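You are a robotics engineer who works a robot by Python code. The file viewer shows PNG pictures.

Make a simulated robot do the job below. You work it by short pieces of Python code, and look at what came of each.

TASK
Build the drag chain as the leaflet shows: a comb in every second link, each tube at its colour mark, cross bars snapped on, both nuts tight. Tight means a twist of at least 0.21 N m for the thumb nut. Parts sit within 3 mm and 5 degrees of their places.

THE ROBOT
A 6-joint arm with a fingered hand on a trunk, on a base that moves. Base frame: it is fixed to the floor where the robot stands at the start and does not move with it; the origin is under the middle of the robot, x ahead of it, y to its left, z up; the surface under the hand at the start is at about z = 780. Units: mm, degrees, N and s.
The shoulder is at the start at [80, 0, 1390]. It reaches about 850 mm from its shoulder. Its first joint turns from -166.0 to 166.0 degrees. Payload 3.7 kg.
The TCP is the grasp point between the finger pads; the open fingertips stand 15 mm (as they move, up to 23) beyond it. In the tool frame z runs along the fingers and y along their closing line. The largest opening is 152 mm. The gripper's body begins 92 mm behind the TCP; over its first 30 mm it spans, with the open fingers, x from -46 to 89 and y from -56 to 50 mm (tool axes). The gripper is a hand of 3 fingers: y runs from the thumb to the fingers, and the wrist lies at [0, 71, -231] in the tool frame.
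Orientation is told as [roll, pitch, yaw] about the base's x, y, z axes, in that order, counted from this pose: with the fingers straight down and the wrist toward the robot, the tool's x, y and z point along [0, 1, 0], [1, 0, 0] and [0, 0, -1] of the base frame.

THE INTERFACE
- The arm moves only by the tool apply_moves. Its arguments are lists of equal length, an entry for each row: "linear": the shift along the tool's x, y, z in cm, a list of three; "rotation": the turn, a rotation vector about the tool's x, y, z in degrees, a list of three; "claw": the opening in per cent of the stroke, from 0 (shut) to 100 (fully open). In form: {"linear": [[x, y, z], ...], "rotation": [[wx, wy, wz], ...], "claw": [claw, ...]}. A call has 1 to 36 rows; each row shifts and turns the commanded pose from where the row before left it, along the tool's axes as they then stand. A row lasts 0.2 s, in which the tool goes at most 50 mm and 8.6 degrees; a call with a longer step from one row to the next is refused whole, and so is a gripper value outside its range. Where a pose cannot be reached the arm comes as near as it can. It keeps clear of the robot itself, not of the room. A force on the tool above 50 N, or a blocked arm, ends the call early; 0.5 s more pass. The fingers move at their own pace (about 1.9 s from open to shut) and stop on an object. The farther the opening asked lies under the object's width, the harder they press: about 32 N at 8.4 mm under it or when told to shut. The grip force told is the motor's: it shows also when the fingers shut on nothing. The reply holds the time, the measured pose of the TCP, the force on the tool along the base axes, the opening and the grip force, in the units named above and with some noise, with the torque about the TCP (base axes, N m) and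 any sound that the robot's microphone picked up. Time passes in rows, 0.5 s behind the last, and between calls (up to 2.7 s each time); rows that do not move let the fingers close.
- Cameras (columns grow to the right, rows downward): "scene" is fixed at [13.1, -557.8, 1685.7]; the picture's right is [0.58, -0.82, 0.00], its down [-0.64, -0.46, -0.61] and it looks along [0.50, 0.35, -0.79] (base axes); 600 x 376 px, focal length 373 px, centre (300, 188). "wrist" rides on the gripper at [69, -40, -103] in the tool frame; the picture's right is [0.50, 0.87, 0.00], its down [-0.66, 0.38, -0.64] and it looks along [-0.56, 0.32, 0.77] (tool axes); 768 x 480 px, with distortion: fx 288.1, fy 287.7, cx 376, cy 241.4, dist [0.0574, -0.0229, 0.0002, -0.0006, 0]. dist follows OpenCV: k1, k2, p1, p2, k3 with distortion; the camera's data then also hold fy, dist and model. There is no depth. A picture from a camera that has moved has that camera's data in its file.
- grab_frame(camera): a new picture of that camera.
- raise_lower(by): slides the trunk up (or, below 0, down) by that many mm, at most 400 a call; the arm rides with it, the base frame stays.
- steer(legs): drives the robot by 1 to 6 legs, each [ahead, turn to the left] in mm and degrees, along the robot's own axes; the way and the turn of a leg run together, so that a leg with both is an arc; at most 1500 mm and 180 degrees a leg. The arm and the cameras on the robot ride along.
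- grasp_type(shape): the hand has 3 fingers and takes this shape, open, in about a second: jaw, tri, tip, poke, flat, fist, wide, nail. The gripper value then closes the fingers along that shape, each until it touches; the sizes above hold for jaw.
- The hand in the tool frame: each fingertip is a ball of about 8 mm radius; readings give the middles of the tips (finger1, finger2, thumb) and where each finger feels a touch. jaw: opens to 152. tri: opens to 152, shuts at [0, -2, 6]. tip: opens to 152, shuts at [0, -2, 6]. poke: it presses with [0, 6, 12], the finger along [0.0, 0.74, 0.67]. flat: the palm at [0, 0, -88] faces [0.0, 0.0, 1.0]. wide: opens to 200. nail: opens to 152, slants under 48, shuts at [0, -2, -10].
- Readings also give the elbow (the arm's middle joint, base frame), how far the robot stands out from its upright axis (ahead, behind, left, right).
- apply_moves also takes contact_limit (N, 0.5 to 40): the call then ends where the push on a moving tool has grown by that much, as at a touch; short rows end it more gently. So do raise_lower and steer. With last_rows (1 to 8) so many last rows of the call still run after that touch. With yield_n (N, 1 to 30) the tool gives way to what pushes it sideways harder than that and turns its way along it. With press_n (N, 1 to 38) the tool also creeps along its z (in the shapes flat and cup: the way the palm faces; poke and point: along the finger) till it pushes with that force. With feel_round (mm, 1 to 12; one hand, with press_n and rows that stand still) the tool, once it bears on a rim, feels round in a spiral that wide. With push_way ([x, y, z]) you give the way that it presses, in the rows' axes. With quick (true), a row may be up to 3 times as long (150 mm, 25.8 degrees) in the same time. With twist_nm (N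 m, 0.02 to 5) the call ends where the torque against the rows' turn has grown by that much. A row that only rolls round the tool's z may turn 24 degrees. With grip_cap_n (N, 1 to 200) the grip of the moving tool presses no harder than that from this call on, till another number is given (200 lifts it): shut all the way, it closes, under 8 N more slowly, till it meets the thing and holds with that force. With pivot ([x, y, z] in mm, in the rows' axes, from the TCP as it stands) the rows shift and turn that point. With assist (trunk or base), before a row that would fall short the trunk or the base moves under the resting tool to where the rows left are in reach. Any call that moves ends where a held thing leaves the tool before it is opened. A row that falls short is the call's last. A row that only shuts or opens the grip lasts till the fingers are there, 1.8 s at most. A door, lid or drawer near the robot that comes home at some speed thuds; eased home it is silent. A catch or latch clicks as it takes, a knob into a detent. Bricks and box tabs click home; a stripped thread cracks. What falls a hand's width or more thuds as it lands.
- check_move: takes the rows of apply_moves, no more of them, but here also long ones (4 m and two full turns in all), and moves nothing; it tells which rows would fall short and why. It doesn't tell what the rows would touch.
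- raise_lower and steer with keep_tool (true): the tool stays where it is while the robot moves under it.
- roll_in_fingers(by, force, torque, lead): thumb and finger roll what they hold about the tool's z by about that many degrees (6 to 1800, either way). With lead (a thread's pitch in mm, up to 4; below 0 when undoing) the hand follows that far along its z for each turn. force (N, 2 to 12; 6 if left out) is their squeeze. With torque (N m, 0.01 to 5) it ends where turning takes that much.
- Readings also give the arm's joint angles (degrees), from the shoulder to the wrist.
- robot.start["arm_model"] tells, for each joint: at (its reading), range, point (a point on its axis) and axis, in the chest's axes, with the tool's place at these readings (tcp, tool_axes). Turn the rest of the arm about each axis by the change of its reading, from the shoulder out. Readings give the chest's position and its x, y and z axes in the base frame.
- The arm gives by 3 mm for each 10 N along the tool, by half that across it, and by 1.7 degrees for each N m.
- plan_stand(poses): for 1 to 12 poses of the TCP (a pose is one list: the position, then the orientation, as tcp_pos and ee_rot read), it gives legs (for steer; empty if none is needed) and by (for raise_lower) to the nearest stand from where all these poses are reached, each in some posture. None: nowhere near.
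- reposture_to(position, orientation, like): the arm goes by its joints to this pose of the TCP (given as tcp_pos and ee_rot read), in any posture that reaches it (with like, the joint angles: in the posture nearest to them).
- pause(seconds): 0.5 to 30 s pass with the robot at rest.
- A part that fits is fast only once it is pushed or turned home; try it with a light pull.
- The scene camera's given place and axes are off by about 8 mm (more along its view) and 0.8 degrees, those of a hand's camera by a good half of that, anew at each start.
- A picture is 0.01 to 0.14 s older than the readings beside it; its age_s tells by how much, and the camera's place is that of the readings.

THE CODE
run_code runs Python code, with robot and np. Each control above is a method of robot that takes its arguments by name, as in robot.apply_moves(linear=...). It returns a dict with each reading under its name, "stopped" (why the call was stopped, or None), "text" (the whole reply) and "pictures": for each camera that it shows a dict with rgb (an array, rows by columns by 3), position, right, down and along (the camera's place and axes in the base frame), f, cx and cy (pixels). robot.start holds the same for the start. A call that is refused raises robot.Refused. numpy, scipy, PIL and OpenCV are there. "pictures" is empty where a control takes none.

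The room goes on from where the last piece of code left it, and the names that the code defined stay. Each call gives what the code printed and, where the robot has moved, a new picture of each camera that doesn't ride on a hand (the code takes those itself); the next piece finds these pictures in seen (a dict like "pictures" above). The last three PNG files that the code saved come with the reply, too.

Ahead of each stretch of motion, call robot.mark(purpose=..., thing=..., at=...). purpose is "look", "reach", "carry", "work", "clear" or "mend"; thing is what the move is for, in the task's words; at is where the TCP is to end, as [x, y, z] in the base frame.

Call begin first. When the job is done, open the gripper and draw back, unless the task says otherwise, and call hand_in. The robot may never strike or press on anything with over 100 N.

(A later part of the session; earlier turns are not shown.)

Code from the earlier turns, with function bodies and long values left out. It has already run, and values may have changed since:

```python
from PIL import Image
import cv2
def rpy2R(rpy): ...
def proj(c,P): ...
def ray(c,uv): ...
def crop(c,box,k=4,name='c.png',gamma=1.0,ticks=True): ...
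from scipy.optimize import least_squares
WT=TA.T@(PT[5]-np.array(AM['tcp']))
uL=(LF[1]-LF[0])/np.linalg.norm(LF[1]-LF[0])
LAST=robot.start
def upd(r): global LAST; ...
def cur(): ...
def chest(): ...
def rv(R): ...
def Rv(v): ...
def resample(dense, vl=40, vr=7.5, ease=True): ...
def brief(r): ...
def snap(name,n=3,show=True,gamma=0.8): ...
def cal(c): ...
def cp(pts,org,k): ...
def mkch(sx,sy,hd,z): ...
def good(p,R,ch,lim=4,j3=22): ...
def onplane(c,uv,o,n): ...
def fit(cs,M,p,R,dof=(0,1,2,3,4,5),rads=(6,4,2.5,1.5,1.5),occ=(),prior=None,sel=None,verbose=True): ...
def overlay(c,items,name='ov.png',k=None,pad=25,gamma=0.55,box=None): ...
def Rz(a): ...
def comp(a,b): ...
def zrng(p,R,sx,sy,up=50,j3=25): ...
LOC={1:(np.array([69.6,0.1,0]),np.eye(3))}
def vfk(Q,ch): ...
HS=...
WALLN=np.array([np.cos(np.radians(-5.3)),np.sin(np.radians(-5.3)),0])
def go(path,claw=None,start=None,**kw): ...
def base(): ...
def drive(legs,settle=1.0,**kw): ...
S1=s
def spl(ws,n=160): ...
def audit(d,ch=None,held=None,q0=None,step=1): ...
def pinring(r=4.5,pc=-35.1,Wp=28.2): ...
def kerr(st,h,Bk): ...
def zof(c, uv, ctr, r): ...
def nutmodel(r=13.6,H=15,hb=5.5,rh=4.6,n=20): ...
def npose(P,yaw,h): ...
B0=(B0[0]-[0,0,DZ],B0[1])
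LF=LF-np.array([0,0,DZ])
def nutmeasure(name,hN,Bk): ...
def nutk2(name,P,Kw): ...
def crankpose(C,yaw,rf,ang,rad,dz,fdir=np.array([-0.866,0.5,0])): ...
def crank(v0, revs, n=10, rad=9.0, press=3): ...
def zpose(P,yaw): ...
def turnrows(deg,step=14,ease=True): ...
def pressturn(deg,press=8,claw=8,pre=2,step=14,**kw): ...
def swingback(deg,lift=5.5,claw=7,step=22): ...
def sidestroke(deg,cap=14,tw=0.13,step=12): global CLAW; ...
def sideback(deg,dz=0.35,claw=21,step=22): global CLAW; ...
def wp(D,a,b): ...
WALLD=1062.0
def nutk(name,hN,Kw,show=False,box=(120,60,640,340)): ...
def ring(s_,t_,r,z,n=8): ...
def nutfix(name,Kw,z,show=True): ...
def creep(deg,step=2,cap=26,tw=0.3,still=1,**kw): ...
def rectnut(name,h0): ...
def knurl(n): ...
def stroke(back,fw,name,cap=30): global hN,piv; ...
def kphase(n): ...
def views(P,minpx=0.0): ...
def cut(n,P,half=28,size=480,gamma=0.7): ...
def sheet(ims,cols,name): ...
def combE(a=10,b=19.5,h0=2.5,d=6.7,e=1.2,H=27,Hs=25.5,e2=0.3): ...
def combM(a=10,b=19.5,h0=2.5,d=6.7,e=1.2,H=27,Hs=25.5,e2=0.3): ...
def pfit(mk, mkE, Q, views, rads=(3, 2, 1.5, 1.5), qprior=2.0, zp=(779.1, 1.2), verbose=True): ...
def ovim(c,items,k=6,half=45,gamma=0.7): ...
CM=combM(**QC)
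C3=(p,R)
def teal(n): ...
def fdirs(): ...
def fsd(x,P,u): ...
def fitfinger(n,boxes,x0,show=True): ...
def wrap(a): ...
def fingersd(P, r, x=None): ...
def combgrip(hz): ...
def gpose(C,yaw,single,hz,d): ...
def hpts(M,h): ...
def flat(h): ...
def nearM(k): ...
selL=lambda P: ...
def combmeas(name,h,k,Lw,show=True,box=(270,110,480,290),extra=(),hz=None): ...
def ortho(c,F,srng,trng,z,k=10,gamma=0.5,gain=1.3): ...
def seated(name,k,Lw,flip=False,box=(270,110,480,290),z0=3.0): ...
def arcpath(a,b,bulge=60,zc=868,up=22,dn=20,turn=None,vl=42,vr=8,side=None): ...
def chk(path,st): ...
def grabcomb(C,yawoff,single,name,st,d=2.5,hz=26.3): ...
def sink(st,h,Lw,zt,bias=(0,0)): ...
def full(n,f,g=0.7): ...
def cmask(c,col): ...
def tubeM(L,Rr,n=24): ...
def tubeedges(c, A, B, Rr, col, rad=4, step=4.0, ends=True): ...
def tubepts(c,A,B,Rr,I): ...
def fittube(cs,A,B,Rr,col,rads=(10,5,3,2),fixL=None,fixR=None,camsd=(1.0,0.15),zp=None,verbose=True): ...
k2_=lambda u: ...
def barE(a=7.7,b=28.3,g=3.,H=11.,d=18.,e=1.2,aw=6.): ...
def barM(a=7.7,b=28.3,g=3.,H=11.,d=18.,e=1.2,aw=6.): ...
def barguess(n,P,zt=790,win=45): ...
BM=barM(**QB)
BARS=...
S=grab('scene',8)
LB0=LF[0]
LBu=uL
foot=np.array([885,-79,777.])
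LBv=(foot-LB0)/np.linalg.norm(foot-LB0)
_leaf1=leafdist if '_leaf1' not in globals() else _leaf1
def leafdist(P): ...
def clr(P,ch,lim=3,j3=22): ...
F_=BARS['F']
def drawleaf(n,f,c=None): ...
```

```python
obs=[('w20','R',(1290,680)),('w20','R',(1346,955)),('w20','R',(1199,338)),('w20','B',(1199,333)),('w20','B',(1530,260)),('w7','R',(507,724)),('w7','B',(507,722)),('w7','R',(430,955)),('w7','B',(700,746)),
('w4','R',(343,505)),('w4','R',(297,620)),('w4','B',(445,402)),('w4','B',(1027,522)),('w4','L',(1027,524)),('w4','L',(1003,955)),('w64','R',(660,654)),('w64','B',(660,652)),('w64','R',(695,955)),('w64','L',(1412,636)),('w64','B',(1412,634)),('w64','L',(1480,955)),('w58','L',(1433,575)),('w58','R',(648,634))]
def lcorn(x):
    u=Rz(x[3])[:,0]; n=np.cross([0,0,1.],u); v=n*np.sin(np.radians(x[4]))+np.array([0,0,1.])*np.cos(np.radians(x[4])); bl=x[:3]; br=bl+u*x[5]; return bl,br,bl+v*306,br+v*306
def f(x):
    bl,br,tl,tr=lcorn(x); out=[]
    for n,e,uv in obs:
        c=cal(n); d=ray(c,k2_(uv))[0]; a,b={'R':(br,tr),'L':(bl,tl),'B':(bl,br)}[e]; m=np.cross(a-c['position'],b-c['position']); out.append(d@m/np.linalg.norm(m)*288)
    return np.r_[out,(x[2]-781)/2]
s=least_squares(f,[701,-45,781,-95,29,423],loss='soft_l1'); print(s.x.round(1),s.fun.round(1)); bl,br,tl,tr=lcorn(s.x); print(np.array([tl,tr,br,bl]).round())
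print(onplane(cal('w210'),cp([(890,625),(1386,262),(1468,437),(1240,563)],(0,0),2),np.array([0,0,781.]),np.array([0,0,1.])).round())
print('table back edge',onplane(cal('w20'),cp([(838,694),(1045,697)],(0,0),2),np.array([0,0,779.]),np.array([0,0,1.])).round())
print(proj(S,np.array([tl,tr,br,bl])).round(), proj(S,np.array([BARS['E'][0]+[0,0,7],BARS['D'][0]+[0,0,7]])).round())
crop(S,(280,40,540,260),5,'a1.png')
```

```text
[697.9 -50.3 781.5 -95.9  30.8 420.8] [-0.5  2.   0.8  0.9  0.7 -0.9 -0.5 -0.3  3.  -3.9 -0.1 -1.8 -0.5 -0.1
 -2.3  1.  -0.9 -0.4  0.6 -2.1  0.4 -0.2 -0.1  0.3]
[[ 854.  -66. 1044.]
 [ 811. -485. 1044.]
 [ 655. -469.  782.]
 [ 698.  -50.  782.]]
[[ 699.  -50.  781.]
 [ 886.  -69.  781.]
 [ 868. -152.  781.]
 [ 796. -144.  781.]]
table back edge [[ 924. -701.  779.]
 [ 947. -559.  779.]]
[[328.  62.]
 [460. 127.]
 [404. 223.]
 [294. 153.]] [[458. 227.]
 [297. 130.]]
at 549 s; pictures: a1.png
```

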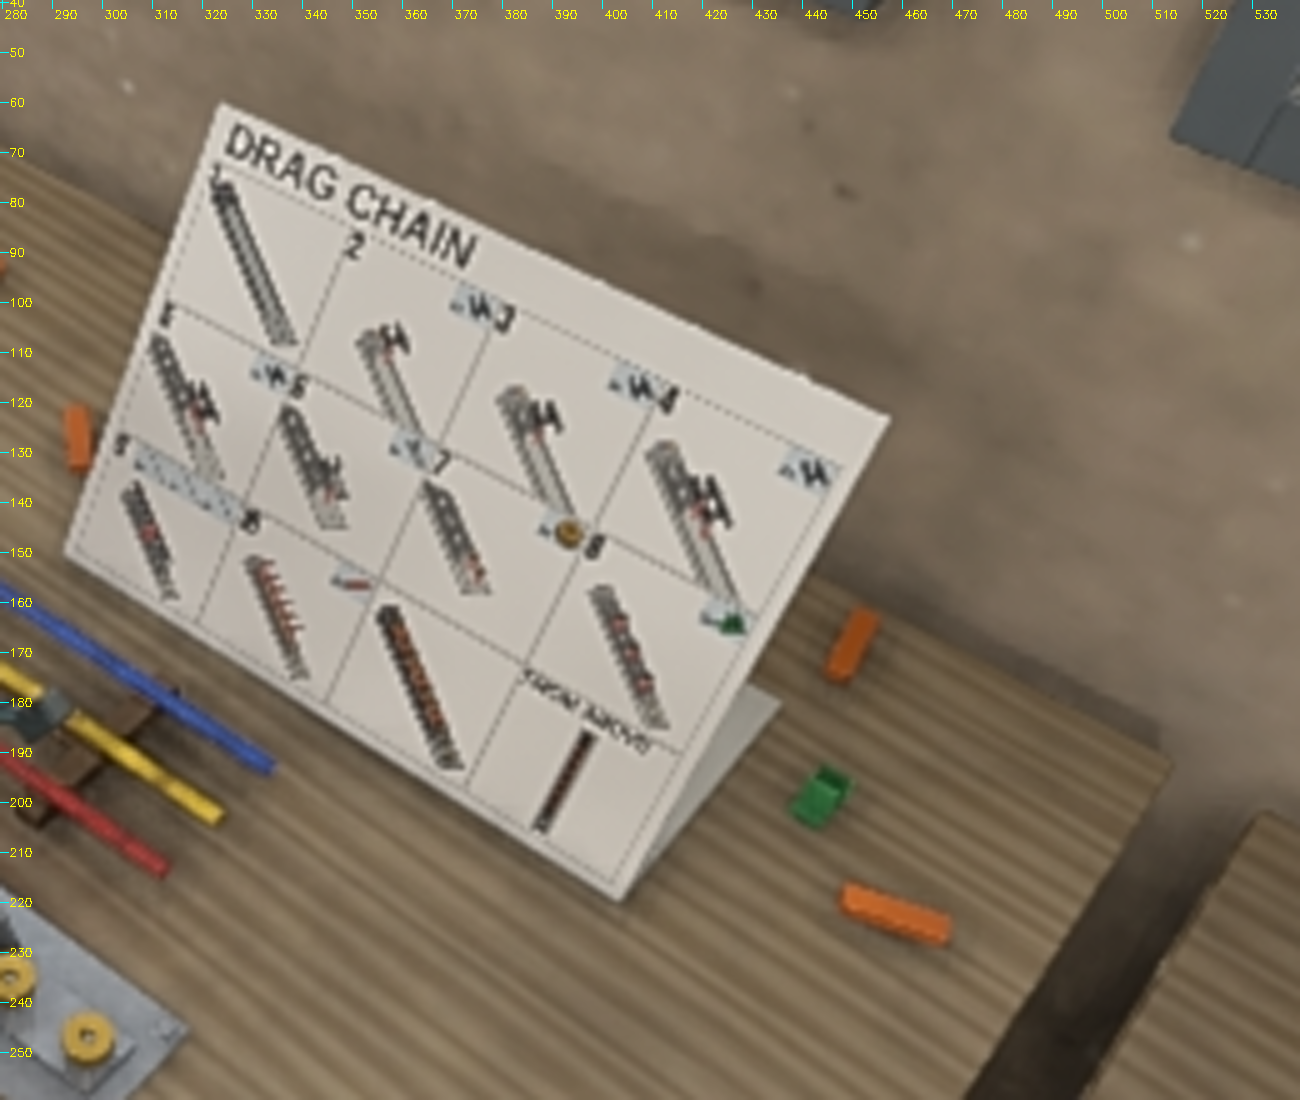

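```python
LF=np.array([tl,tr,br,bl]); uL=(tr-tl)/np.linalg.norm(tr-tl); vL=(bl-tl)/np.linalg.norm(bl-tl)
LB0=tl+uL*80; LBv=np.array([868,-152,781.])-LB0; LBv/=np.linalg.norm(LBv)
def leafdist(P):
    d=P-LF[0]; a=np.clip(d@uL,0,421); b=np.clip(d@vL,0,306); d1=np.linalg.norm(d-a[...,None]*uL-b[...,None]*vL,axis=-1)
    d=P-LB0; a=np.clip(d@uL,0,261); b=np.clip(d@LBv,0,265)
    return np.minimum(d1,np.linalg.norm(d-a[...,None]*uL-b[...,None]*LBv,axis=-1))
def lean(P,az,deg):  # lean the hand's top toward azimuth az
    a=np.radians(az); ax=np.cross([0,0,1.],[np.cos(a),np.sin(a),0]); return P[0],Rv(ax*deg)@P[1]
def zset(P,sx,sy,up=40,lim=3,j3=20,hd=-6):
    o={}
    for z in range(1200,1481,10):
        ch=mkch(sx,sy,hd,z); a=clr(P,ch,lim,j3)
        if a and good(P[0]+[0,0,up],P[1],ch,1,15): o[z]=a
    return o
def zs(o):
    if not o: return '--'
    k=sorted(o); return f"{k[0]}-{k[-1]} {o[k[0]]} {o[k[-1]]}"
L2=comp(B0,LOC[2])
for sx,sy in [(440,-335),(430,-300),(410,-335)]:
    print('S',sx,sy)
    for y in (-88,-100,-110):
        for ln in (0,4): print('  F',y,ln,zs(zset(lean(zpose(F_[0]+[0,0,16],y),-110,ln),sx,sy)))
    for y in (92,): print('  F',y,zs(zset(zpose(F_[0]+[0,0,16],y),sx,sy)))
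    for y in (-70.3,-130.3,169.7,109.7):
        for az,ln in ((0,0),(-100,6),(-150,8)):
            a=zset(lean(zpose(C3[0]+[0,0,26],y),az,ln),sx,sy)
            if a: print('  C3',y,az,ln,zs(a),' | L2',zs(zset(lean(zpose(L2[0]+[0,0,49],y+4),az+4,ln),sx,sy)),' | flip',zs(zset(lean(zpose(L2[0]+[0,0,49],y+184),az+184,ln),sx,sy)))
```

```text
S 440 -335
  F -88 0 1290-1320 (-17, 63, 9, 'R', 64) (-2, 63, 9, 'R', 56)
  F -88 4 1290-1310 (-6, 64, 11, 'R', 61) (4, 64, 11, 'R', 55)
  F -100 0 1260-1340 (-18, 66, 0, 'R', 80) (-3, 66, 0, 'R', 65)
  F -100 4 1260-1330 (-8, 75, 2, 'R', 79) (4, 75, 2, 'R', 64)
  F -110 0 1220-1360 (-23, 56, -5, 'R', 95) (-1, 56, -5, 'R', 70)
  F -110 4 1220-1350 (-13, 66, -3, 'R', 94) (7, 66, -3, 'R', 69)
  F 92 1200-1390 (-49, 31, 46, 'L', -117) (-28, 31, 46, 'L', -87)
  C3 -70.3 0 0 1430-1430 (47, 15, 140, 'R', 30) (47, 15, 140, 'R', 30)  | L2 1200-1480 (211, 267, 531, 'R', 158) (303, 267, 531, 'R', 129)  | flip --
  C3 -70.3 -150 8 1430-1440 (68, 17, 160, 'R', 25) (70, 17, 160, 'R', 22)  | L2 1200-1480 (216, 270, 555, 'R', 155) (315, 270, 555, 'R', 136)  | flip --
  C3 -130.3 0 0 1280-1480 (58, 15, 112, 'R', 104) (67, 15, 112, 'R', 71)  | L2 1200-1480 (242, 255, 507, 'L', -149) (359, 255, 507, 'L', -114)  | flip --
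  C3 -130.3 -100 6 1280-1470 (71, 25, 113, 'R', 104) (86, 25, 113, 'R', 67)  | L2 1200-1480 (235, 249, 507, 'L', -148) (351, 249, 507, 'L', -110)  | flip --
  C3 -130.3 -150 8 1260-1480 (76, 17, 124, 'R', 104) (90, 17, 124, 'R', 62)  | L2 1200-1480 (246, 261, 518, 'L', -149) (369, 261, 518, 'L', -103)  | flip --
  C3 169.7 0 0 1200-1480 (33, -2, 154, 'R', 162) (33, -2, 154, 'R', 139)  | L2 1300-1410 (318, 254, 549, 'L', -87) (388, 254, 549, 'L', -67)  | flip 1260-1430 (239, 264, 494, 'R', 101) (295, 264, 494, 'R', 71)
  C3 169.7 -100 6 1200-1480 (47, 15, 155, 'R', 164) (49, 15, 155, 'R', 133)  | L2 1290-1440 (302, 247, 549, 'L', -87) (390, 247, 549, 'L', -60)  | flip 1270-1390 (252, 268, 494, 'R', 101) (296, 268, 494, 'R', 80)
  C3 169.7 -150 8 1200-1480 (57, 14, 160, 'R', 162) (57, 14, 160, 'R', 125)  | L2 1280-1420 (311, 259, 555, 'L', -87) (401, 259, 555, 'L', -59)  | flip 1260-1390 (235, 262, 470, 'R', 100) (278, 262, 470, 'R', 74)
  C3 109.7 0 0 1200-1480 (-16, -27, 175, 'L', -146) (-16, -27, 175, 'L', -111)  | L2 --  | flip 1200-1480 (211, 267, 531, 'R', 158) (303, 267, 531, 'R', 129)
  C3 109.7 -100 6 1200-1480 (-10, -14, 176, 'L', -146) (-10, -14, 176, 'L', -119)  | L2 --  | flip 1200-1480 (219, 270, 530, 'R', 159) (313, 270, 530, 'R', 128)
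  C3 109.7 -150 8 1200-1480 (7, -13, 186, 'L', -143) (7, -13, 186, 'L', -116)  | L2 --  | flip 1200-1470 (207, 264, 506, 'R', 160) (290, 264, 506, 'R', 125)
S 430 -300
  F -88 0 1260-1260 (-20, 63, 9, 'R', 60) (-20, 63, 9, 'R', 60)
  F -88 4 --
  F -100 0 1240-1290 (-23, 66, 0, 'R', 76) (-15, 66, 0, 'R', 67)
  F -100 4 1240-1280 (-12, 75, 2, 'R', 74) (-5, 75, 2, 'R', 65)
  F -110 0 1210-1310 (-26, 56, -5, 'R', 91) (-12, 56, -5, 'R', 74)
  F -110 4 1200-1300 (-18, 66, -3, 'R', 91) (-3, 66, -3, 'R', 72)
  F 92 1200-1370 (-50, 31, 46, 'L', -118) (-28, 31, 46, 'L', -90)
  C3 -130.3 0 0 1270-1460 (56, 15, 112, 'R', 102) (66, 15, 112, 'R', 69)  | L2 1200-1480 (240, 255, 507, 'L', -152) (356, 255, 507, 'L', -122)  | flip --
  C3 -130.3 -100 6 1280-1440 (70, 25, 113, 'R', 100) (84, 25, 113, 'R', 69)  | L2 1200-1480 (234, 249, 507, 'L', -150) (349, 249, 507, 'L', -117)  | flip --
  C3 -130.3 -150 8 1250-1460 (74, 17, 124, 'R', 102) (90, 17, 124, 'R', 59)  | L2 1200-1480 (244, 261, 518, 'L', -152) (366, 261, 518, 'L', -111)  | flip --
  C3 169.7 0 0 1200-1480 (33, -2, 154, 'R', 159) (33, -2, 154, 'R', 132)  | L2 1320-1460 (317, 254, 549, 'L', -89) (401, 254, 549, 'L', -62)  | flip 1300-1470 (254, 264, 494, 'R', 97) (298, 264, 494, 'R', 66)
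  C3 169.7 -100 6 1200-1480 (47, 15, 155, 'R', 160) (49, 15, 155, 'R', 126)  | L2 1310-1480 (303, 247, 549, 'L', -88) (395, 247, 549, 'L', -57)  | flip 1310-1440 (262, 268, 494, 'R', 98) (305, 268, 494, 'R', 73)
  C3 169.7 -150 8 1200-1480 (57, 14, 160, 'R', 159) (57, 14, 160, 'R', 118)  | L2 1310-1460 (315, 259, 555, 'L', -86) (407, 259, 555, 'L', -56)  | flip 1300-1430 (244, 262, 470, 'R', 97) (282, 262, 470, 'R', 70)
  C3 109.7 0 0 1200-1480 (-16, -27, 175, 'L', -148) (-16, -27, 175, 'L', -112)  | L2 --  | flip 1200-1480 (211, 267, 531, 'R', 158) (302, 267, 531, 'R', 132)
  C3 109.7 -100 6 1200-1480 (-10, -14, 176, 'L', -148) (-10, -14, 176, 'L', -121)  | L2 --  | flip 1200-1480 (216, 270, 530, 'R', 159) (311, 270, 530, 'R', 134)
  C3 109.7 -150 8 1200-1480 (7, -13, 186, 'L', -146) (7, -13, 186, 'L', -119)  | L2 --  | flip 1200-1480 (205, 264, 506, 'R', 160) (289, 264, 506, 'R', 127)
S 410 -335
  F -88 0 1250-1260 (-14, 63, 9, 'R', 65) (-11, 63, 9, 'R', 62)
  F -88 4 1240-1250 (-4, 64, 11, 'R', 64) (-2, 64, 11, 'R', 61)
  F -100 0 1220-1290 (-16, 66, 0, 'R', 83) (-7, 66, 0, 'R', 70)
  F -100 4 1210-1280 (-7, 75, 2, 'R', 82) (2, 75, 2, 'R', 69)
  F -110 0 1200-1310 (-18, 56, -5, 'R', 95) (-6, 56, -5, 'R', 77)
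  F -110 4 1200-1300 (-8, 66, -3, 'R', 94) (5, 66, -3, 'R', 76)
  F 92 1200-1350 (-54, 31, 46, 'L', -113) (-35, 31, 46, 'L', -89)
  C3 -70.3 -150 8 1410-1410 (70, 17, 160, 'R', 26) (70, 17, 160, 'R', 26)  | L2 1200-1480 (231, 270, 555, 'R', 152) (316, 270, 555, 'R', 129)  | flip --
  C3 -130.3 0 0 1250-1470 (59, 15, 112, 'R', 109) (67, 15, 112, 'R', 70)  | L2 1200-1480 (256, 255, 507, 'L', -152) (361, 255, 507, 'L', -119)  | flip --
  C3 -130.3 -100 6 1250-1450 (72, 25, 113, 'R', 109) (86, 25, 113, 'R', 71)  | L2 1200-1480 (249, 249, 507, 'L', -151) (352, 249, 507, 'L', -115)  | flip --
  C3 -130.3 -150 8 1230-1470 (77, 17, 124, 'R', 109) (90, 17, 124, 'R', 61)  | L2 1200-1480 (260, 261, 518, 'L', -152) (371, 261, 518, 'L', -107)  | flip --
  C3 169.7 0 0 1200-1480 (33, -2, 154, 'R', 164) (33, -2, 154, 'R', 141)  | L2 1280-1420 (321, 254, 549, 'L', -93) (401, 254, 549, 'L', -66)  | flip 1270-1420 (258, 264, 494, 'R', 96) (296, 264, 494, 'R', 70)
  C3 169.7 -100 6 1200-1480 (49, 15, 155, 'R', 165) (49, 15, 155, 'R', 134)  | L2 1270-1440 (307, 247, 549, 'L', -92) (393, 247, 549, 'L', -64)  | flip 1280-1380 (267, 268, 494, 'R', 96) (299, 268, 494, 'R', 78)
  C3 169.7 -150 8 1200-1480 (57, 14, 160, 'R', 164) (57, 14, 160, 'R', 126)  | L2 1260-1430 (315, 259, 555, 'L', -93) (411, 259, 555, 'L', -58)  | flip 1280-1380 (251, 262, 470, 'R', 94) (281, 262, 470, 'R', 72)
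  C3 109.7 0 0 1200-1480 (-16, -27, 175, 'L', -144) (-16, -27, 175, 'L', -106)  | L2 --  | flip 1200-1480 (226, 267, 531, 'R', 155) (303, 267, 531, 'R', 123)
  C3 109.7 -100 6 1200-1480 (-10, -14, 176, 'L', -143) (-10, -14, 176, 'L', -114)  | L2 --  | flip 1200-1470 (233, 270, 530, 'R', 156) (313, 270, 530, 'R', 127)
  C3 109.7 -150 8 1200-1480 (7, -13, 186, 'L', -141) (7, -13, 186, 'L', -111)  | L2 --  | flip 1200-1470 (221, 264, 506, 'R', 157) (290, 264, 506, 'R', 118)
at 549 s; pictures: none, as the robot has not moved
```

```python
print(robot.start['stands out'], LAST['stands out'])
crop(S,(60,90,420,376),4,'a1.png',gamma=0.6)
S1_=S1 if isinstance(S1,dict) else None
crop(robot.start['pictures']['scene'],(0,0,600,376),2,'a2.png',gamma=0.6)
print([ (n,views(np.array([330,-600,400.]))[:10]) for n in [0]])
```

```text
[617.0, 268.0, 452.0, 304.0] [268.0, 268.0, 304.0, 388.0]
[(0, [(511, 'w37g', [409.0, 29.0]), (555, 'w37', [410.0, 19.0]), (596, 'w29', [468.0, 12.0]), (603, 'w73', [132.0, 28.0]), (603, 'w74', [132.0, 28.0]), (603, 'w75', [133.0, 28.0]), (604, 'w76', [136.0, 30.0]), (610, 'w72', [137.0, 27.0]), (612, 'w77', [589.0, 96.0]), (621, 'w71', [140.0, 25.0])])]
at 549 s; pictures: a1.png, a2.png
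```

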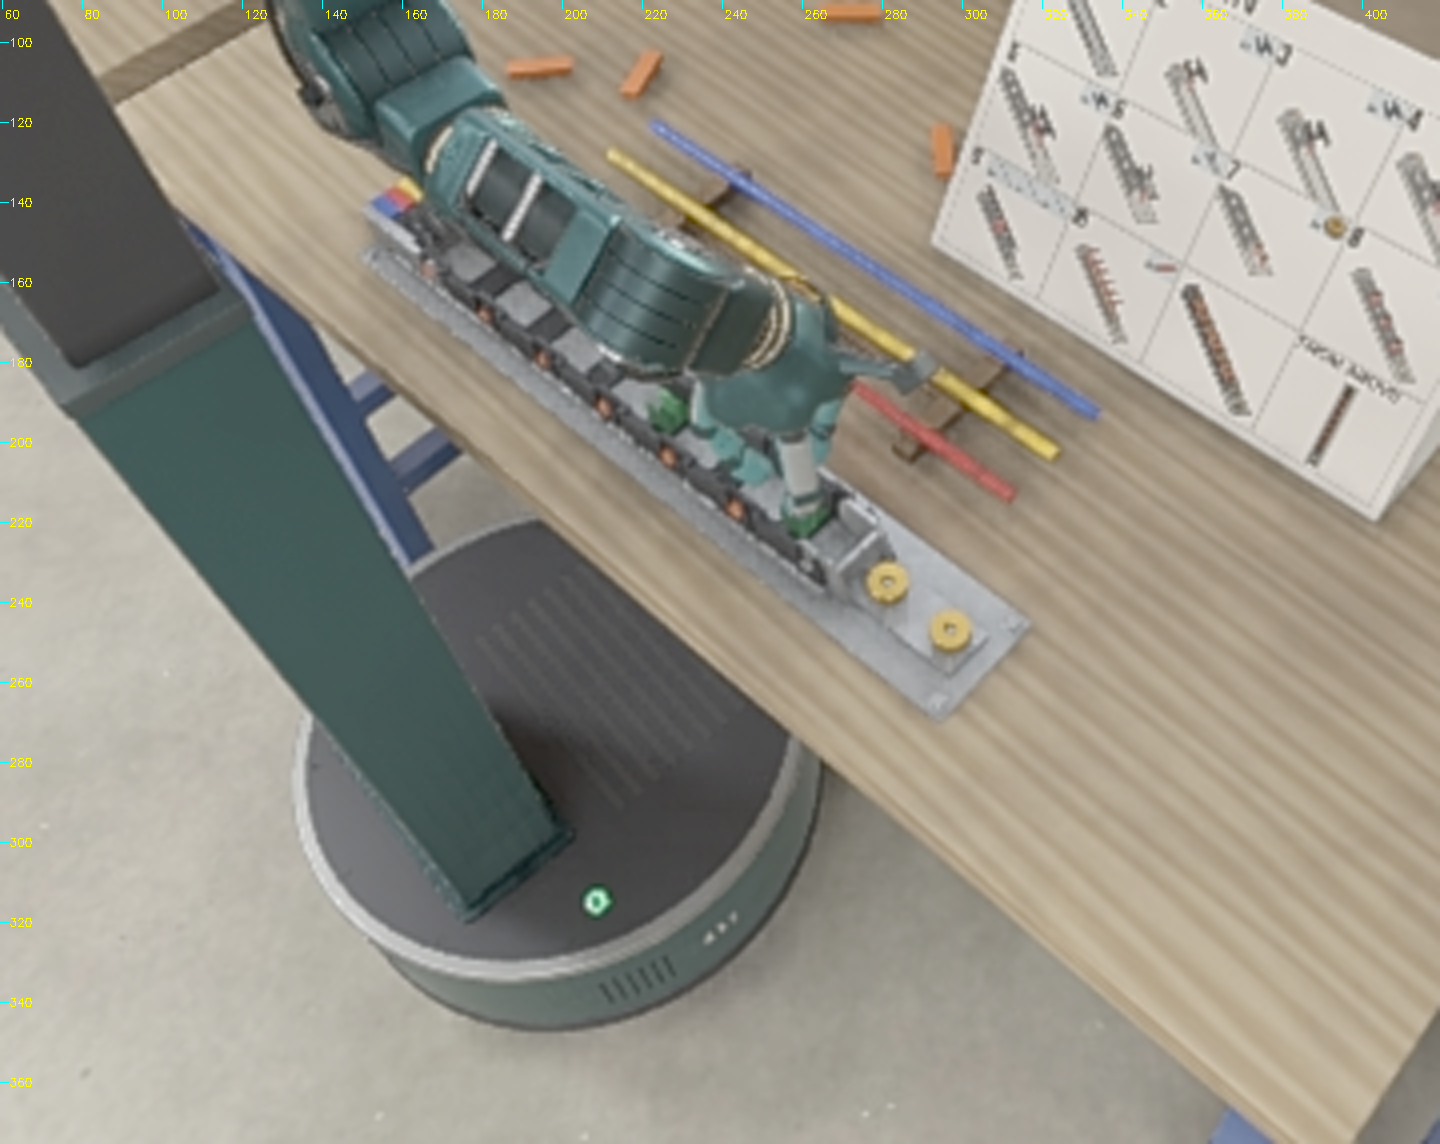

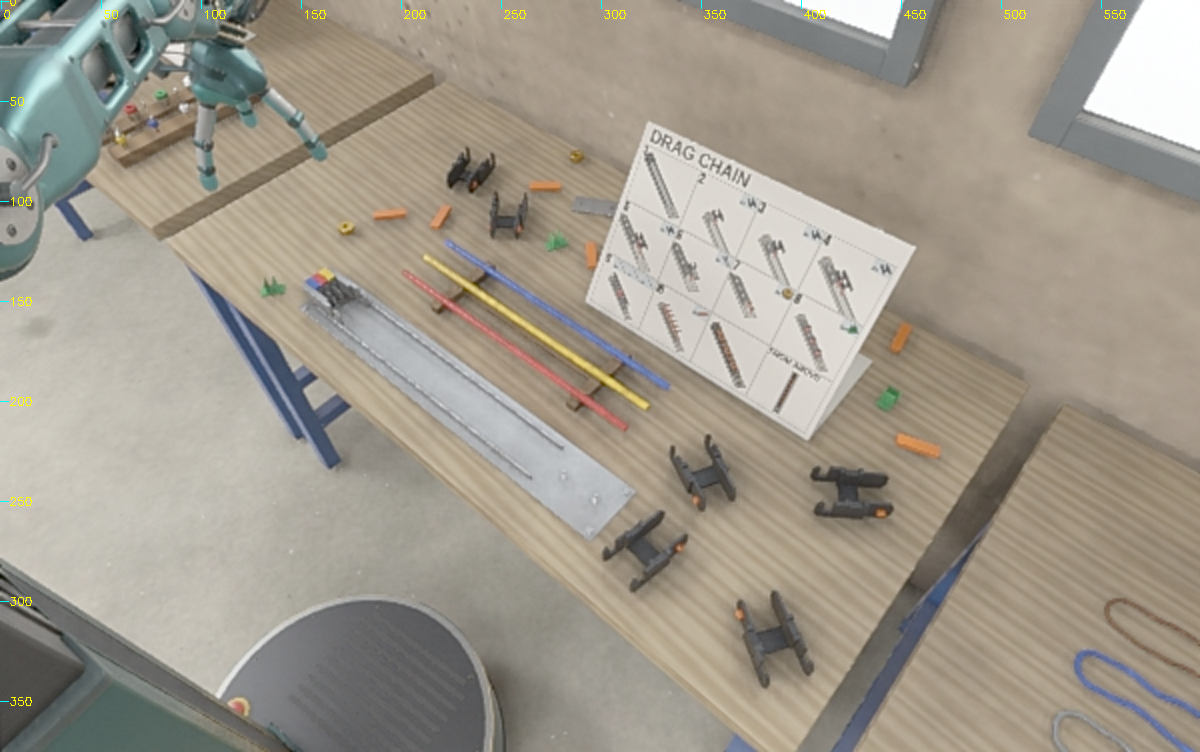

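```python
S0=robot.start['pictures']['scene']
k4=lambda u:cp(u,(60,90),4)
rim=k4([(296,780),(305,850),(350,925),(430,968),(520,978),(620,960),(700,910),(770,835),(800,770),(790,715),(540,518),(470,535),(410,570),(305,715)])
for z in (150,200,250,300):
    Q=onplane(S,rim,np.array([0,0,z]),np.array([0,0,1.]))[:,:2]; s=least_squares(lambda x:np.linalg.norm(Q-x[:2],axis=1)-x[2],[330,190,270]); print(z,s.x.round(),s.fun.round())
# left leg foot corners (start picture)
crop(S0,(80,110,200,250),7,'a1.png',gamma=0.6); crop(S,(340,330,460,376),10,'a2.png',gamma=0.6)
print(onplane(S,cp([(86,116),(398,376)],(0,0),1),np.array([0,0,779]),np.array([0,0,1.])).round())
```

```text
150 [347. 237. 279.] [ -4.  -2.   2.  -1.  -2.   3.   1.   5.   7. -15.  -2.   5.   4.  -1.]
200 [336. 211. 270.] [ -4.  -2.   1.  -1.  -2.   3.   1.   5.   6. -14.  -2.   4.   3.  -1.]
250 [325. 185. 261.] [ -4.  -2.   1.  -1.  -2.   3.   1.   5.   6. -14.  -2.   4.   3.  -1.]
300 [315. 159. 252.] [ -3.  -2.   1.  -1.  -2.   3.   1.   5.   6. -13.  -2.   4.   3.  -1.]
[[ 412.  675.  779.]
 [ 284. -632.  779.]]
at 549 s; pictures: a1.png, a2.png
```

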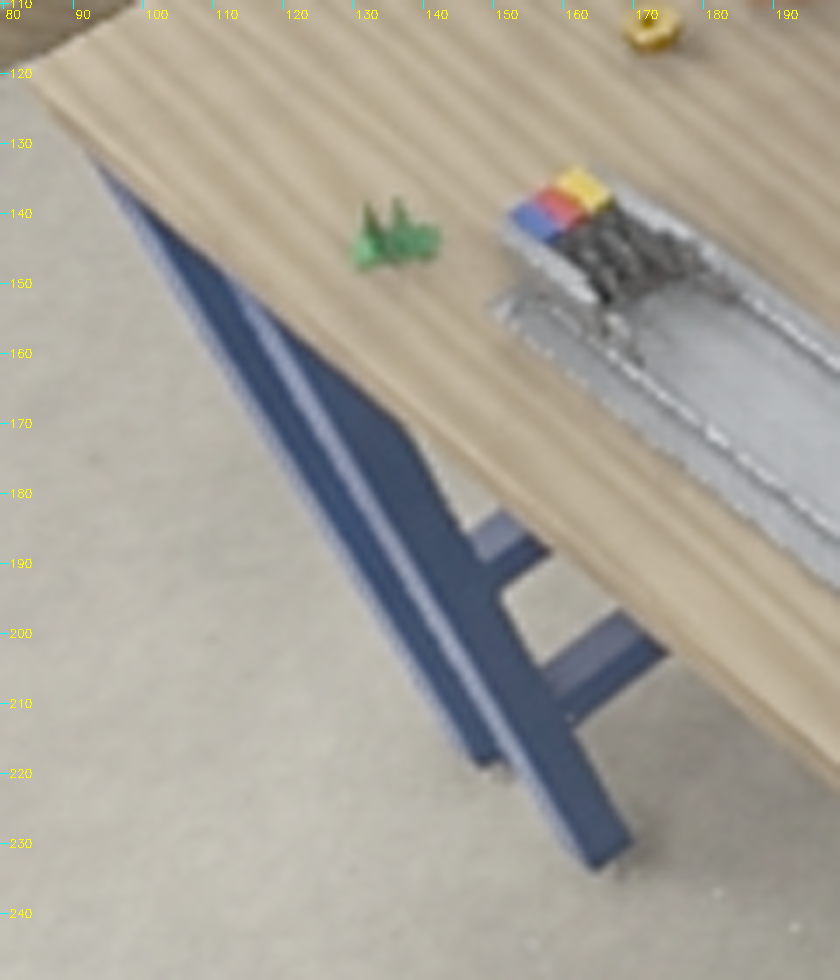

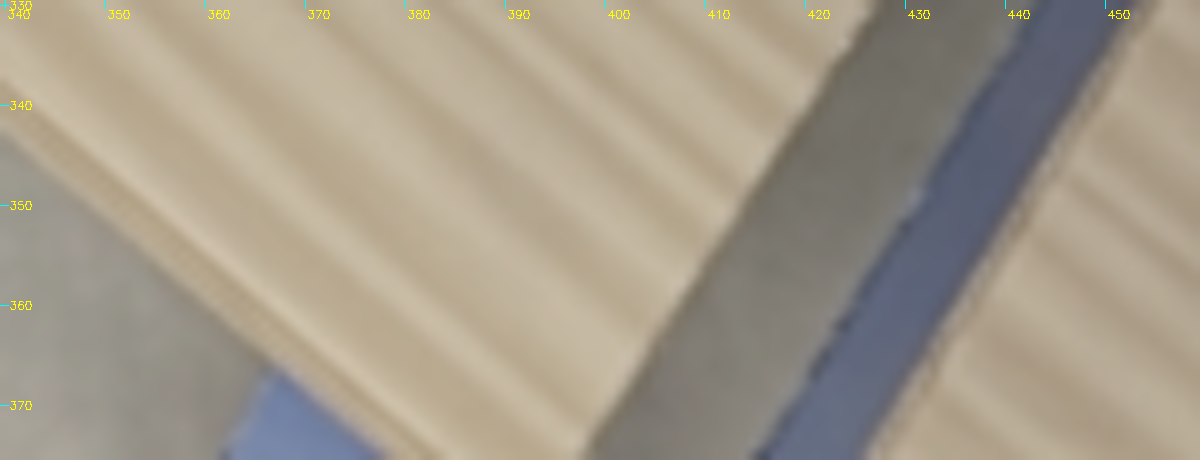

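```python
zf=np.array([0,0,8.]); nz=np.array([0,0,1.])
Lf=onplane(S0,np.array([(164.3,233.8),(169.7,229.8),(161.8,230.5)]),zf,nz); print(Lf.round())
E_=onplane(S,cp([(0,78),(440,458)],(340,330),10),np.array([0,0,779.]),nz); print('front edge R',E_.round())
E2=onplane(S,cp([(585,455),(875,5)],(340,330),10),np.array([0,0,779.]),nz); print('right end',E2.round())
E3=onplane(S0,cp([(30,65),(130,5),(835,765)],(80,110),7),np.array([0,0,779.]),nz); print('left corner',E3.round())
d=ray(S,cp([(272,372),(225,455)],(340,330),10)); print(S['position'],d[:,1]/d[:,0])
for x in (320,335,350): print(x,(S['position'][1]+(x-S['position'][0])*d[:,1]/d[:,0]).round(), (S['position'][2]+(x-S['position'][0])*d[:,2]/d[:,0]).round())
print(robot.plan_stand(poses=[[909,-506,797,0,0,-95],[785,-537,806,0,0,170],[451,145,832,0,0,-6]])['text'])
```

```text
[[425. 599.   8.]
 [458. 594.   8.]
 [431. 624.   8.]]
front edge R [[ 280. -483.  779.]
 [ 267. -605.  779.]]
right end [[ 286. -631.  779.]
 [ 414. -644.  779.]]
left corner [[398. 668. 779.]
 [457. 666. 779.]
 [328.  23. 779.]]
[  13.1 -557.8 1685.7] [-0.0349846  -0.03715767]
320 [-569. -569.] [562. 458.]
335 [-569. -570.] [507. 398.]
350 [-570. -570.] [452. 338.]
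legs: None
by: None
at 549 s; pictures: scene
```

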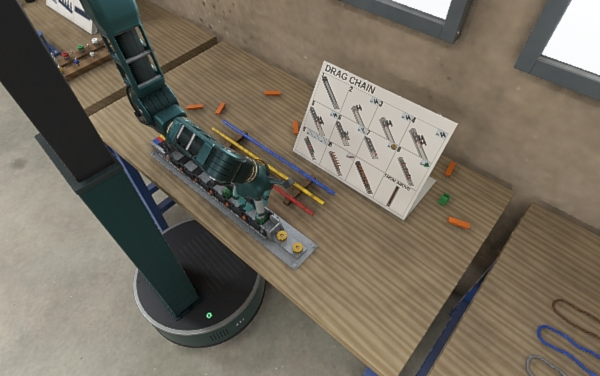

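```python
print('edge',onplane(cal('w214'),cp([(1133,20),(1148,520)],(0,0),2),np.array([0,0,779.]),nz).round(),onplane(cal('w231'),cp([(1470,5),(440,950)],(0,0),2),np.array([0,0,779.]),nz).round())
def bgrip(Bp,yaw,single,hz=17.5,d=18.7):
    a=np.radians(yaw+{'thumb':180,'f1':60,'f2':-60}[single]); return Bp[0]+[0,0,hz]+d*np.array([np.cos(a),np.sin(a),0]),rpy2R([0,0,yaw])
for sx,sy in [(425,-295),(400,-295)]:
    print('S',sx,sy)
    for az,ln in ((0,0),(-88,5),(-88,8),(-110,8),(-88,11)):
        print('  F',az,ln,zs(zset(lean(bgrip(F_,-118,'f2'),az,ln),sx,sy)))
        for l in (1,2,3):
            Lw=comp(B0,LOC[l]); print('      L',l,zs(zset(lean(bgrip((Lw[0]+[0,0,28],Lw[1]),53.7,'f2'),az+171.7,ln),sx,sy,up=25)))
    print('  E',zs(zset(bgrip(BARS['E'],-139,'f1'),sx,sy)))
    for l in (1,2): Lw=comp(B0,LOC[l]); print('      L',l,zs(zset(bgrip((Lw[0]+[0,0,28],Lw[1]),-66.3,'f1'),sx,sy)))
```

```text
edge [[330. -16. 779.]
 [349. 143. 779.]] [[ 302. -272.  779.]
 [ 419.  637.  779.]]
S 425 -295
  F 0 0 1200-1350 (-21, 37, 11, 'R', 100) (-3, 37, 11, 'R', 74)
      L 1 --
      L 2 --
      L 3 1470-1480 (305, 216, 512, 'R', 23) (306, 216, 512, 'R', 22)
  F -88 5 1200-1320 (-9, 56, 10, 'R', 99) (6, 56, 10, 'R', 77)
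      L 1 --
      L 2 --
      L 3 --
  F -88 8 1200-1310 (-3, 68, 9, 'R', 98) (15, 68, 9, 'R', 75)
      L 1 --
      L 2 --
      L 3 --
  F -110 8 1200-1320 (0, 62, 15, 'R', 98) (16, 62, 15, 'R', 74)
      L 1 --
      L 2 --
      L 3 --
  F -88 11 1200-1290 (4, 75, 8, 'R', 97) (20, 75, 8, 'R', 77)
      L 1 --
      L 2 --
      L 3 --
  E 1270-1430 (121, 86, 159, 'R', 96) (148, 86, 159, 'R', 67)
      L 1 1200-1460 (221, 301, 511, 'R', 152) (312, 301, 511, 'R', 118)
      L 2 1200-1480 (205, 252, 512, 'R', 155) (286, 252, 512, 'R', 127)
S 400 -295
  F 0 0 1200-1310 (-15, 37, 11, 'R', 98) (-4, 37, 11, 'R', 79)
      L 1 --
      L 2 --
      L 3 1470-1470 (306, 216, 512, 'R', 20) (306, 216, 512, 'R', 20)
  F -88 5 1200-1280 (-4, 56, 10, 'R', 96) (7, 56, 10, 'R', 81)
      L 1 --
      L 2 --
      L 3 --
  F -88 8 1200-1260 (4, 68, 9, 'R', 95) (13, 68, 9, 'R', 83)
      L 1 --
      L 2 --
      L 3 --
  F -110 8 1200-1290 (6, 62, 15, 'R', 95) (19, 62, 15, 'R', 75)
      L 1 --
      L 2 --
      L 3 --
  F -88 11 1200-1240 (12, 75, 8, 'R', 93) (18, 75, 8, 'R', 84)
      L 1 --
      L 2 --
      L 3 --
  E 1240-1410 (122, 86, 159, 'R', 101) (149, 86, 159, 'R', 72)
      L 1 1200-1450 (233, 301, 511, 'R', 150) (312, 301, 511, 'R', 118)
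      L 2 1200-1480 (218, 252, 512, 'R', 152) (286, 252, 512, 'R', 122)
at 549 s; pictures: none, as the robot has not moved
```

```python
b=base(); A_=Rz(b[2])
for z in (200,230):
    Q=onplane(S,k4([(468,918),(572,835)]),np.array([0,0,z]),nz); s=least_squares(lambda x:np.linalg.norm(onplane(S,rim,np.array([0,0,z]),nz)[:,:2]-x[:2],axis=1)-x[2],[330,190,270])
    print(z,s.x.round(),((Q-np.r_[s.x[:2],z])@A_).round())
# column edges in the wrist picture
c=cal('w214')
for nm,uv in (('edge1',[(1140,30),(1530,70)]),('edge2',[(1140,125),(1530,225)]),('edge3',[(1142,235),(1530,450)]),('edge4',[(1150,415),(1530,830)]),('edge5',[(1152,480),(1500,900)])):
    d=ray(c,cp(uv,(0,0),2))@A_; o_=(c['position']-np.r_[b[:2],0])@A_; print(nm,'az',np.degrees(np.arctan2(d[:,1],d[:,0])).round(1),'cam',o_.round(), 'x at y=-118:',(o_[0]+(-118-o_[1])*d[:,0]/d[:,1]).round())
c=cal('w231')
for nm,uv in (('r',[(893,550),(1005,955)]),('m',[(835,600),(905,955)]),('l',[(672,750),(652,955)])):
    d=ray(c,cp(uv,(0,0),2))@A_; o_=(c['position']-np.r_[b[:2],0])@A_; print(nm,'az',np.degrees(np.arctan2(d[:,1],d[:,0])).round(1),'cam',o_.round(), 'x at y=-118:',(o_[0]+(-118-o_[1])*d[:,0]/d[:,1]).round(),'x at y=118',(o_[0]+(118-o_[1])*d[:,0]/d[:,1]).round())
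```

```text
200 [336. 211. 270.] [[-178. -121.    0.]
 [ -55. -120.    0.]]
230 [330. 195. 265.] [[-175. -119.    0.]
 [ -54. -118.    0.]]
edge1 az [156.1 156.8] cam [ 113. -234.  939.] x at y=-118: [-149. -157.]
edge2 az [145.7 147.7] cam [ 113. -234.  939.] x at y=-118: [-57. -71.]
edge3 az [135.  136.2] cam [ 113. -234.  939.] x at y=-118: [-3. -8.]
edge4 az [121.4 121. ] cam [ 113. -234.  939.] x at y=-118: [42. 43.]
edge5 az [117.5 117.7] cam [ 113. -234.  939.] x at y=-118: [53. 52.]
r az [146.  145.8] cam [ 198. -361.  949.] x at y=-118: [-163. -160.] x at y=118 [-513. -507.]
m az [137.7 138.7] cam [ 198. -361.  949.] x at y=-118: [-69. -78.] x at y=118 [-329. -346.]
l az [119.4 119.3] cam [ 198. -361.  949.] x at y=-118: [61. 62.] x at y=118 [-71. -71.]
at 549 s; pictures: none, as the robot has not moved
```

```python
TY=-6.45; TE=np.array([331.,-16.]); TN=Rz(TY)[:2,0]
def simdrive(legs,b0=None,hand=None):
    x,y,h=base() if b0 is None else b0; hp=Rz(-h)@((cur()[0] if hand is None else hand)-[x,y,0]); out=[]
    for a,t in legs:
        for i in range(40):
            h+=t/80; x+=a/40*np.cos(np.radians(h)); y+=a/40*np.sin(np.radians(h)); h+=t/80
            col=np.array([[-55,118,0],[-55,-118,0],[-178,120,0],[-178,-120,0]])@Rz(h).T+[x,y,0]
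            rail=lambda p0,sg:np.linalg.norm(np.array([x,y])-(np.array(p0)+TN*max(0,(np.array([x,y])-p0)@TN)))-268
            H=Rz(h)@hp+[x,y,0]; out.append((x,y,h,-((col[:,:2]-TE)@TN).max(),min(rail((305,-569),1),rail((418,590),-1)),leafdist(H+[0,0,100]),H[0],H[1]))
        print('leg end',np.round(out[-1][:3],1),'hand',np.round(out[-1][6:]))
    o=np.array(out); print('min column gap',o[:,3].min().round(),'min leg gap',o[:,4].min().round(),'min leaf',o[:,5].min().round()); return o[-1,:3]
print(base())
legs=[(-217,95.4),(-345,0),(0,-90)]
e=simdrive(legs); tgt=np.array([325,-278.]); print((tgt-e[:2])@Rz(e[2])[:2,:2])
```

```text
[333.1 191.3 -11.8]
leg end [176.9  78.2  83.6] hand [489. 194.]
leg end [ 138.5 -264.6   83.6] hand [ 451. -149.]
leg end [ 138.5 -264.6   -6.4] hand [ 254. -577.]
min column gap 43.0 min leg gap 79.0 min leaf 246.0
[186.86486557   7.47966777]
at 549 s; pictures: none, as the robot has not moved
```

```python
robot.mark(purpose='reach',thing='comb',at=[785.,-537.,805.])
r=drive([(-217,95.4),(-337.5,0),(0,-90)],settle=0)
b=base(); print((tgt-b[:2])@Rz(b[2])[:2,:2]); brief(r)
```

```text
base [158.2, -259.2, -3.6] t 558.7 {'cut short': 'leg 1'}
time_s: 558.7
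tcp_pos: [291.7, -565.1, 856.5]
ee_rot: [0.3, -1.0, -176.5]
force: [0.1, -0.8, 0.2]
ft_torque: [0.02, 0.03, 0.01]
opening: 36.9
grasp_force: 0.0
shape: tip
fingertips: [[22.8, 13.2, 6.2], [-23.2, 13.1, 6.0], [-0.3, -25.8, 5.2]]
joint angles: [89.1, 0.9, 0.0, 95.2, 39.3, -98.2, 89.1]
elbow: [235.9, -303.7, 1093.9]
trunk travel left (down, up): [-796.0, 44.0]
robot x, y, heading: [158.2, -259.2, -3.6]
stands out: [268.0, 268.0, 304.0, 387.0]
chest position: [157.8, -258.6, 1435.7]
chest axes: [[0.9983, -0.0578, 0.0], [0.0578, 0.9983, 0.0001], [0.0, -0.0001, 1.0]]
cut short: leg 1
[167.65132007  -8.28944384]
time_s: 558.7 | tcp_pos: [291.7, -565.1, 856.5] | ee_rot: [0.3, -1.0, -176.5] | force: [0.1, -0.8, 0.2] | ft_torque: [0.02, 0.03, 0.01] | opening: 36.9 | grasp_force: 0.0 | joint angles: [89.1, 0.9, 0.0, 95.2, 39.3, -98.2, 89.1] {'cut short': 'leg 1'}
at 559 s; pictures: scene
```

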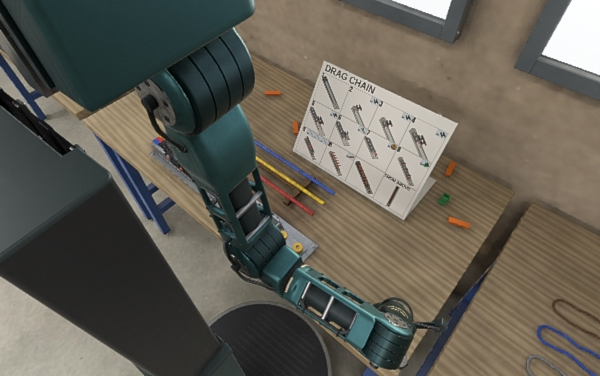

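```python
e=simdrive([(20,-3.0),(146,0)])
r=drive([(20,-3.0),(146,0)],settle=0.5)
print(r['text']); sh=(chest()[0]+chest()[1]@[80,0,0]); print(sh)
```

```text
leg end [ 178.1 -261.    -6.6] hand [ 295. -573.]
leg end [ 323.2 -277.8   -6.6] hand [ 440. -590.]
min column gap 33.0 min leg gap 24.0 min leaf 298.0
base [275.8, -267.6, -6.5] t 564.1 {'stopped': "stopped in leg 2: the robot was blocked (the scanner: something stands in the base's way); the commanded pose is now the measured one"}
time_s: 564.1
tcp_pos: [392.6, -582.8, 855.9]
ee_rot: [0.3, -0.9, -179.6]
force: [0.6, 0.6, 0.6]
ft_torque: [-0.01, 0.01, 0.0]
opening: 36.9
grasp_force: 0.1
shape: tip
fingertips: [[22.8, 13.2, 6.2], [-23.2, 13.1, 6.0], [-0.3, -25.8, 5.2]]
joint angles: [89.1, 0.9, 0.0, 95.3, 39.3, -98.2, 89.1]
elbow: [350.7, -316.7, 1094.5]
trunk travel left (down, up): [-796.0, 44.0]
robot x, y, heading: [275.8, -267.6, -6.5]
stands out: [268.0, 268.0, 304.0, 387.0]
chest position: [276.0, -270.6, 1435.6]
chest axes: [[0.9938, -0.1109, 0.0], [0.1109, 0.9938, 0.0001], [0.0, -0.0001, 1.0]]
stops so far: 1
stopped in leg 2: the robot was blocked (the scanner: something stands in the base's way); the commanded pose is now the measured one
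time_s: 564.6 | tcp_pos: [392.6, -582.8, 855.9] | ee_rot: [0.3, -0.9, -179.6] | force: [-0.4, -1.2, -0.3] | ft_torque: [0.0, 0.01, 0.01] | opening: 36.9 | grasp_force: 0.0 | joint angles: [89.1, 0.9, 0.0, 95.3, 39.3, -98.2, 89.1] {'mean force': [-0.06, -0.2, -0.38], 'stops so far': 1}
time_s: 564.6
tcp_pos: [392.6, -582.8, 855.9]
ee_rot: [0.3, -0.9, -179.6]
force: [-0.4, -1.2, -0.3]
mean force: [-0.06, -0.2, -0.38]
ft_torque: [0.0, 0.01, 0.01]
opening: 36.9
grasp_force: 0.0
shape: tip
fingertips: [[22.8, 13.2, 6.2], [-23.2, 13.1, 6.0], [-0.3, -25.8, 5.2]]
joint angles: [89.1, 0.9, 0.0, 95.3, 39.3, -98.2, 89.1]
elbow: [350.7, -316.7, 1094.5]
trunk travel left (down, up): [-796.0, 44.0]
robot x, y, heading: [275.8, -267.6, -6.5]
stands out: [268.0, 268.0, 304.0, 387.0]
chest position: [276.0, -270.6, 1435.6]
chest axes: [[0.9938, -0.1109, 0.0], [0.1109, 0.9938, 0.0001], [0.0, -0.0001, 1.0]]
stops so far: 1
[ 355.504 -279.472 1435.6  ]
at 565 s; pictures: scene
```

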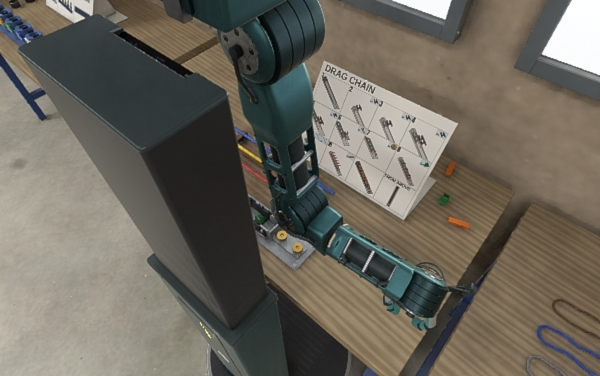

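```python
sx,sy=355.5,-279.5
for az,ln in ((0,0),(-88,5),(-110,8),(-130,9),(-150,10)):
    print('  F',az,ln,zs(zset(lean(bgrip(F_,-118,'f2'),az,ln),sx,sy)))
for az,ln in ((0,0),(-100,6),(-120,8)):
    print('  C3',az,ln,zs(zset(lean(zpose(C3[0]+[0,0,26],169.7),az,ln),sx,sy)),' | flip',zs(zset(lean(zpose(L2[0]+[0,0,49],-6.3),az+184,ln),sx,sy,up=25)))
print('  E',zs(zset(bgrip(BARS['E'],-139,'f1'),sx,sy)))
for l in (1,2,3): Lw=comp(B0,LOC[l]); print('      L',l,zs(zset(bgrip((Lw[0]+[0,0,28],Lw[1]),-66.3,'f1'),sx,sy)))
for nm,P0 in (('T-place',comp(B0,(np.array([228.,0,50]),np.eye(3)))[0]),('red',np.array([543,-9,805.])),('yel',np.array([591,-14,805.])),('blue',np.array([639.5,-19.5,805.]))):
    print('   ',nm,[(round(wrap(-6.3+60*k)),zrng(*zpose(P0,-6.3+60*k),sx,sy)) for k in range(6) if zrng(*zpose(P0,-6.3+60*k),sx,sy)[0]!='-'])
```

```text
F 0 0 1200-1200 (-7, 37, 11, 'R', 86) (-7, 37, 11, 'R', 86)
  F -88 5 --
  F -110 8 --
  F -130 9 1200-1200 (18, 55, 21, 'R', 82) (18, 55, 21, 'R', 82)
  F -150 10 1200-1240 (15, 47, 27, 'R', 85) (20, 47, 27, 'R', 76)
  C3 0 0 1200-1450 (33, -2, 154, 'R', 160) (33, -2, 154, 'R', 132)  | flip 1330-1460 (283, 264, 494, 'R', 85) (298, 264, 494, 'R', 63)
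  C3 -100 6 1200-1440 (49, 15, 155, 'R', 161) (49, 15, 155, 'R', 127)  | flip 1340-1440 (292, 268, 494, 'R', 86) (310, 268, 494, 'R', 65)
  C3 -120 8 1200-1440 (58, 20, 157, 'R', 160) (58, 20, 157, 'R', 124)  | flip 1340-1420 (287, 267, 483, 'R', 85) (302, 267, 483, 'R', 69)
  E 1200-1360 (127, 86, 159, 'R', 103) (150, 86, 159, 'R', 77)
      L 1 1200-1460 (253, 301, 511, 'R', 145) (314, 301, 511, 'R', 105)
      L 2 1200-1480 (241, 252, 512, 'R', 148) (286, 252, 512, 'R', 115)
      L 3 1220-1480 (248, 216, 514, 'R', 147) (272, 216, 514, 'R', 116)
    T-place [(-6, 'R1420-1480'), (174, 'L1360-1480'), (-126, 'L1230-1480'), (-66, 'R1250-1480')]
    red [(-6, 'R1460-1480'), (114, 'L1470-1480'), (174, 'L1270-1480'), (-66, 'R1270-1480')]
    yel [(-6, 'R1460-1480'), (114, 'L1440-1480'), (174, 'L1250-1480'), (-66, 'R1280-1480')]
    blue [(-6, 'R1450-1450'), (114, 'L1410-1470'), (174, 'L1220-1480'), (-126, 'R1300-1480'), (-66, 'R1280-1480')]
at 565 s; pictures: none, as the robot has not moved
```

```python
st=cur()
G=lean(gpose(C3,169.7,'thumb',26.3,2.5),-110,7)
def gpose2(C,yaw,single,hz,d,az,ln):
    # lean about the grip point (tool z = 6)
    p,R=gpose(C,yaw,single,hz,d); gp=p+R@[0,0,6]; R=lean((p,R),az,ln)[1]; return gp-R@[0,0,6],R
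G=gpose2(C3,169.7,'thumb',26.3,2.5,-110,7)
hi=(G[0]+[-4,-14,95],G[1])
path=resample(spl([st,(np.array([600,-590,890.]),st[1]@Rv(rv(st[1].T@hi[1])*0.55)),hi]),42,8); x,y=path[-2],path[-1]; path=path[:-1]+[(x[0]+(y[0]-x[0])*f,x[1]@Rv(rv(x[1].T@y[1])*f)) for f in (0.75,1)]
print(chk(path,st)); Q=audit([st]+path); ch=chest(); ch2=(ch[0]-[0,0,55],ch[1])
for dz,dy in ((95,-14),(70,-14),(40,-14),(20,-5),(0,0)): print(dz,clr((G[0]+[dy/3.5,dy,dz],G[1]),ch2 if dz<=40 else (ch[0]-[0,0,95-dz],ch[1])))
```

```text
every row is in reach
q min [ 33.   1.  67.  27. -98.  89.] max [ 89.  27.  96.  40. -61. 147.] jump 7.5 leaf 5.0 wall 161.0 low [837, 841, 849, 855, 861, 867, 871, 874, 876, 877, 878, 879, 879]
95 (105, 5, 161, 'R', 146)
70 (94, 10, 161, 'R', 146)
40 (82, 21, 161, 'R', 146)
20 (67, 24, 160, 'R', 145)
0 (55, 19, 159, 'R', 143)
at 565 s; pictures: scene
```

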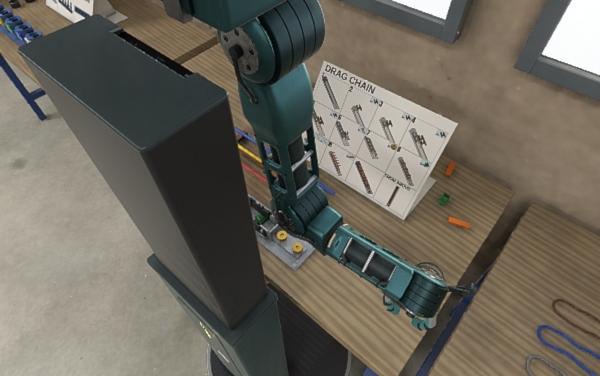

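```python
hi=(G[0]+[-8,-36,98],G[1])
path=resample(spl([st,(np.array([600,-595,890.]),st[1]@Rv(rv(st[1].T@hi[1])*0.55)),hi]),42,8); x,y=path[-2],path[-1]; path=path[:-1]+[(x[0]+(y[0]-x[0])*f,x[1]@Rv(rv(x[1].T@y[1])*f)) for f in (0.75,1)]
Q=audit([st]+path)
robot.mark(purpose='reach',thing='comb',at=G[0].round(1).tolist())
r=go(path,28,start=st); snap('w232',3,show=False)
r=upd(robot.raise_lower(by=-55)); brief(r); print(chest()[0])
snap('w233',4); c=cal('w233'); C3=fit(c,CM,*C3,dof=(0,1,2,5),rads=(12,8,5,2.5,1.5),prior=[8,8,1.5,1,1,4]); overlay(c,[(CM,*C3)],'ov.png',k=6,gamma=0.8); drawleaf('w233','a1.png')
```

```text
q min [ 36.   1.  64.  29. -98.  89.] max [ 89.  29.  96.  40. -62. 144.] jump 7.4 leaf 27.0 wall 163.0 low [837, 841, 848, 855, 861, 866, 870, 874, 877, 879, 881, 881, 882]
time_s: 567.4 | tcp_pos: [775.6, -572.4, 903.3] | ee_rot: [-6.9, 0.8, 169.8] | force: [-0.3, 0.3, -0.9] | ft_torque: [0.0, 0.02, 0.01] | opening: 42.7 | grasp_force: 0.0 | joint angles: [35.3, 29.4, 0.0, 63.0, 28.4, -61.4, 144.3] {"joints allow a turn about the tool's z of": [20.0, -60.0], 'stops so far': 1}
   err [ 0.7  1.1 -0.1] [0.07 0.37 0.17]
time_s: 568.6 | tcp_pos: [776.8, -572.6, 847.8] | ee_rot: [-6.8, 0.9, 169.7] | force: [0.3, 0.0, -0.5] | ft_torque: [0.0, 0.02, 0.02] | opening: 42.7 | grasp_force: 0.1 | joint angles: [35.4, 29.2, 0.0, 63.2, 28.5, -61.4, 144.2] {'stops so far': 1}
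[ 275.4 -270.5 1381. ]
fit n [275] of [278] rms 0.25 p [ 785.68 -534.51  777.91] rpy [ 0.    0.   79.42] sd [0.65 0.24 0.86 0.44]
at 569 s; pictures: scene, w233.png, ov.png, a1.png
```

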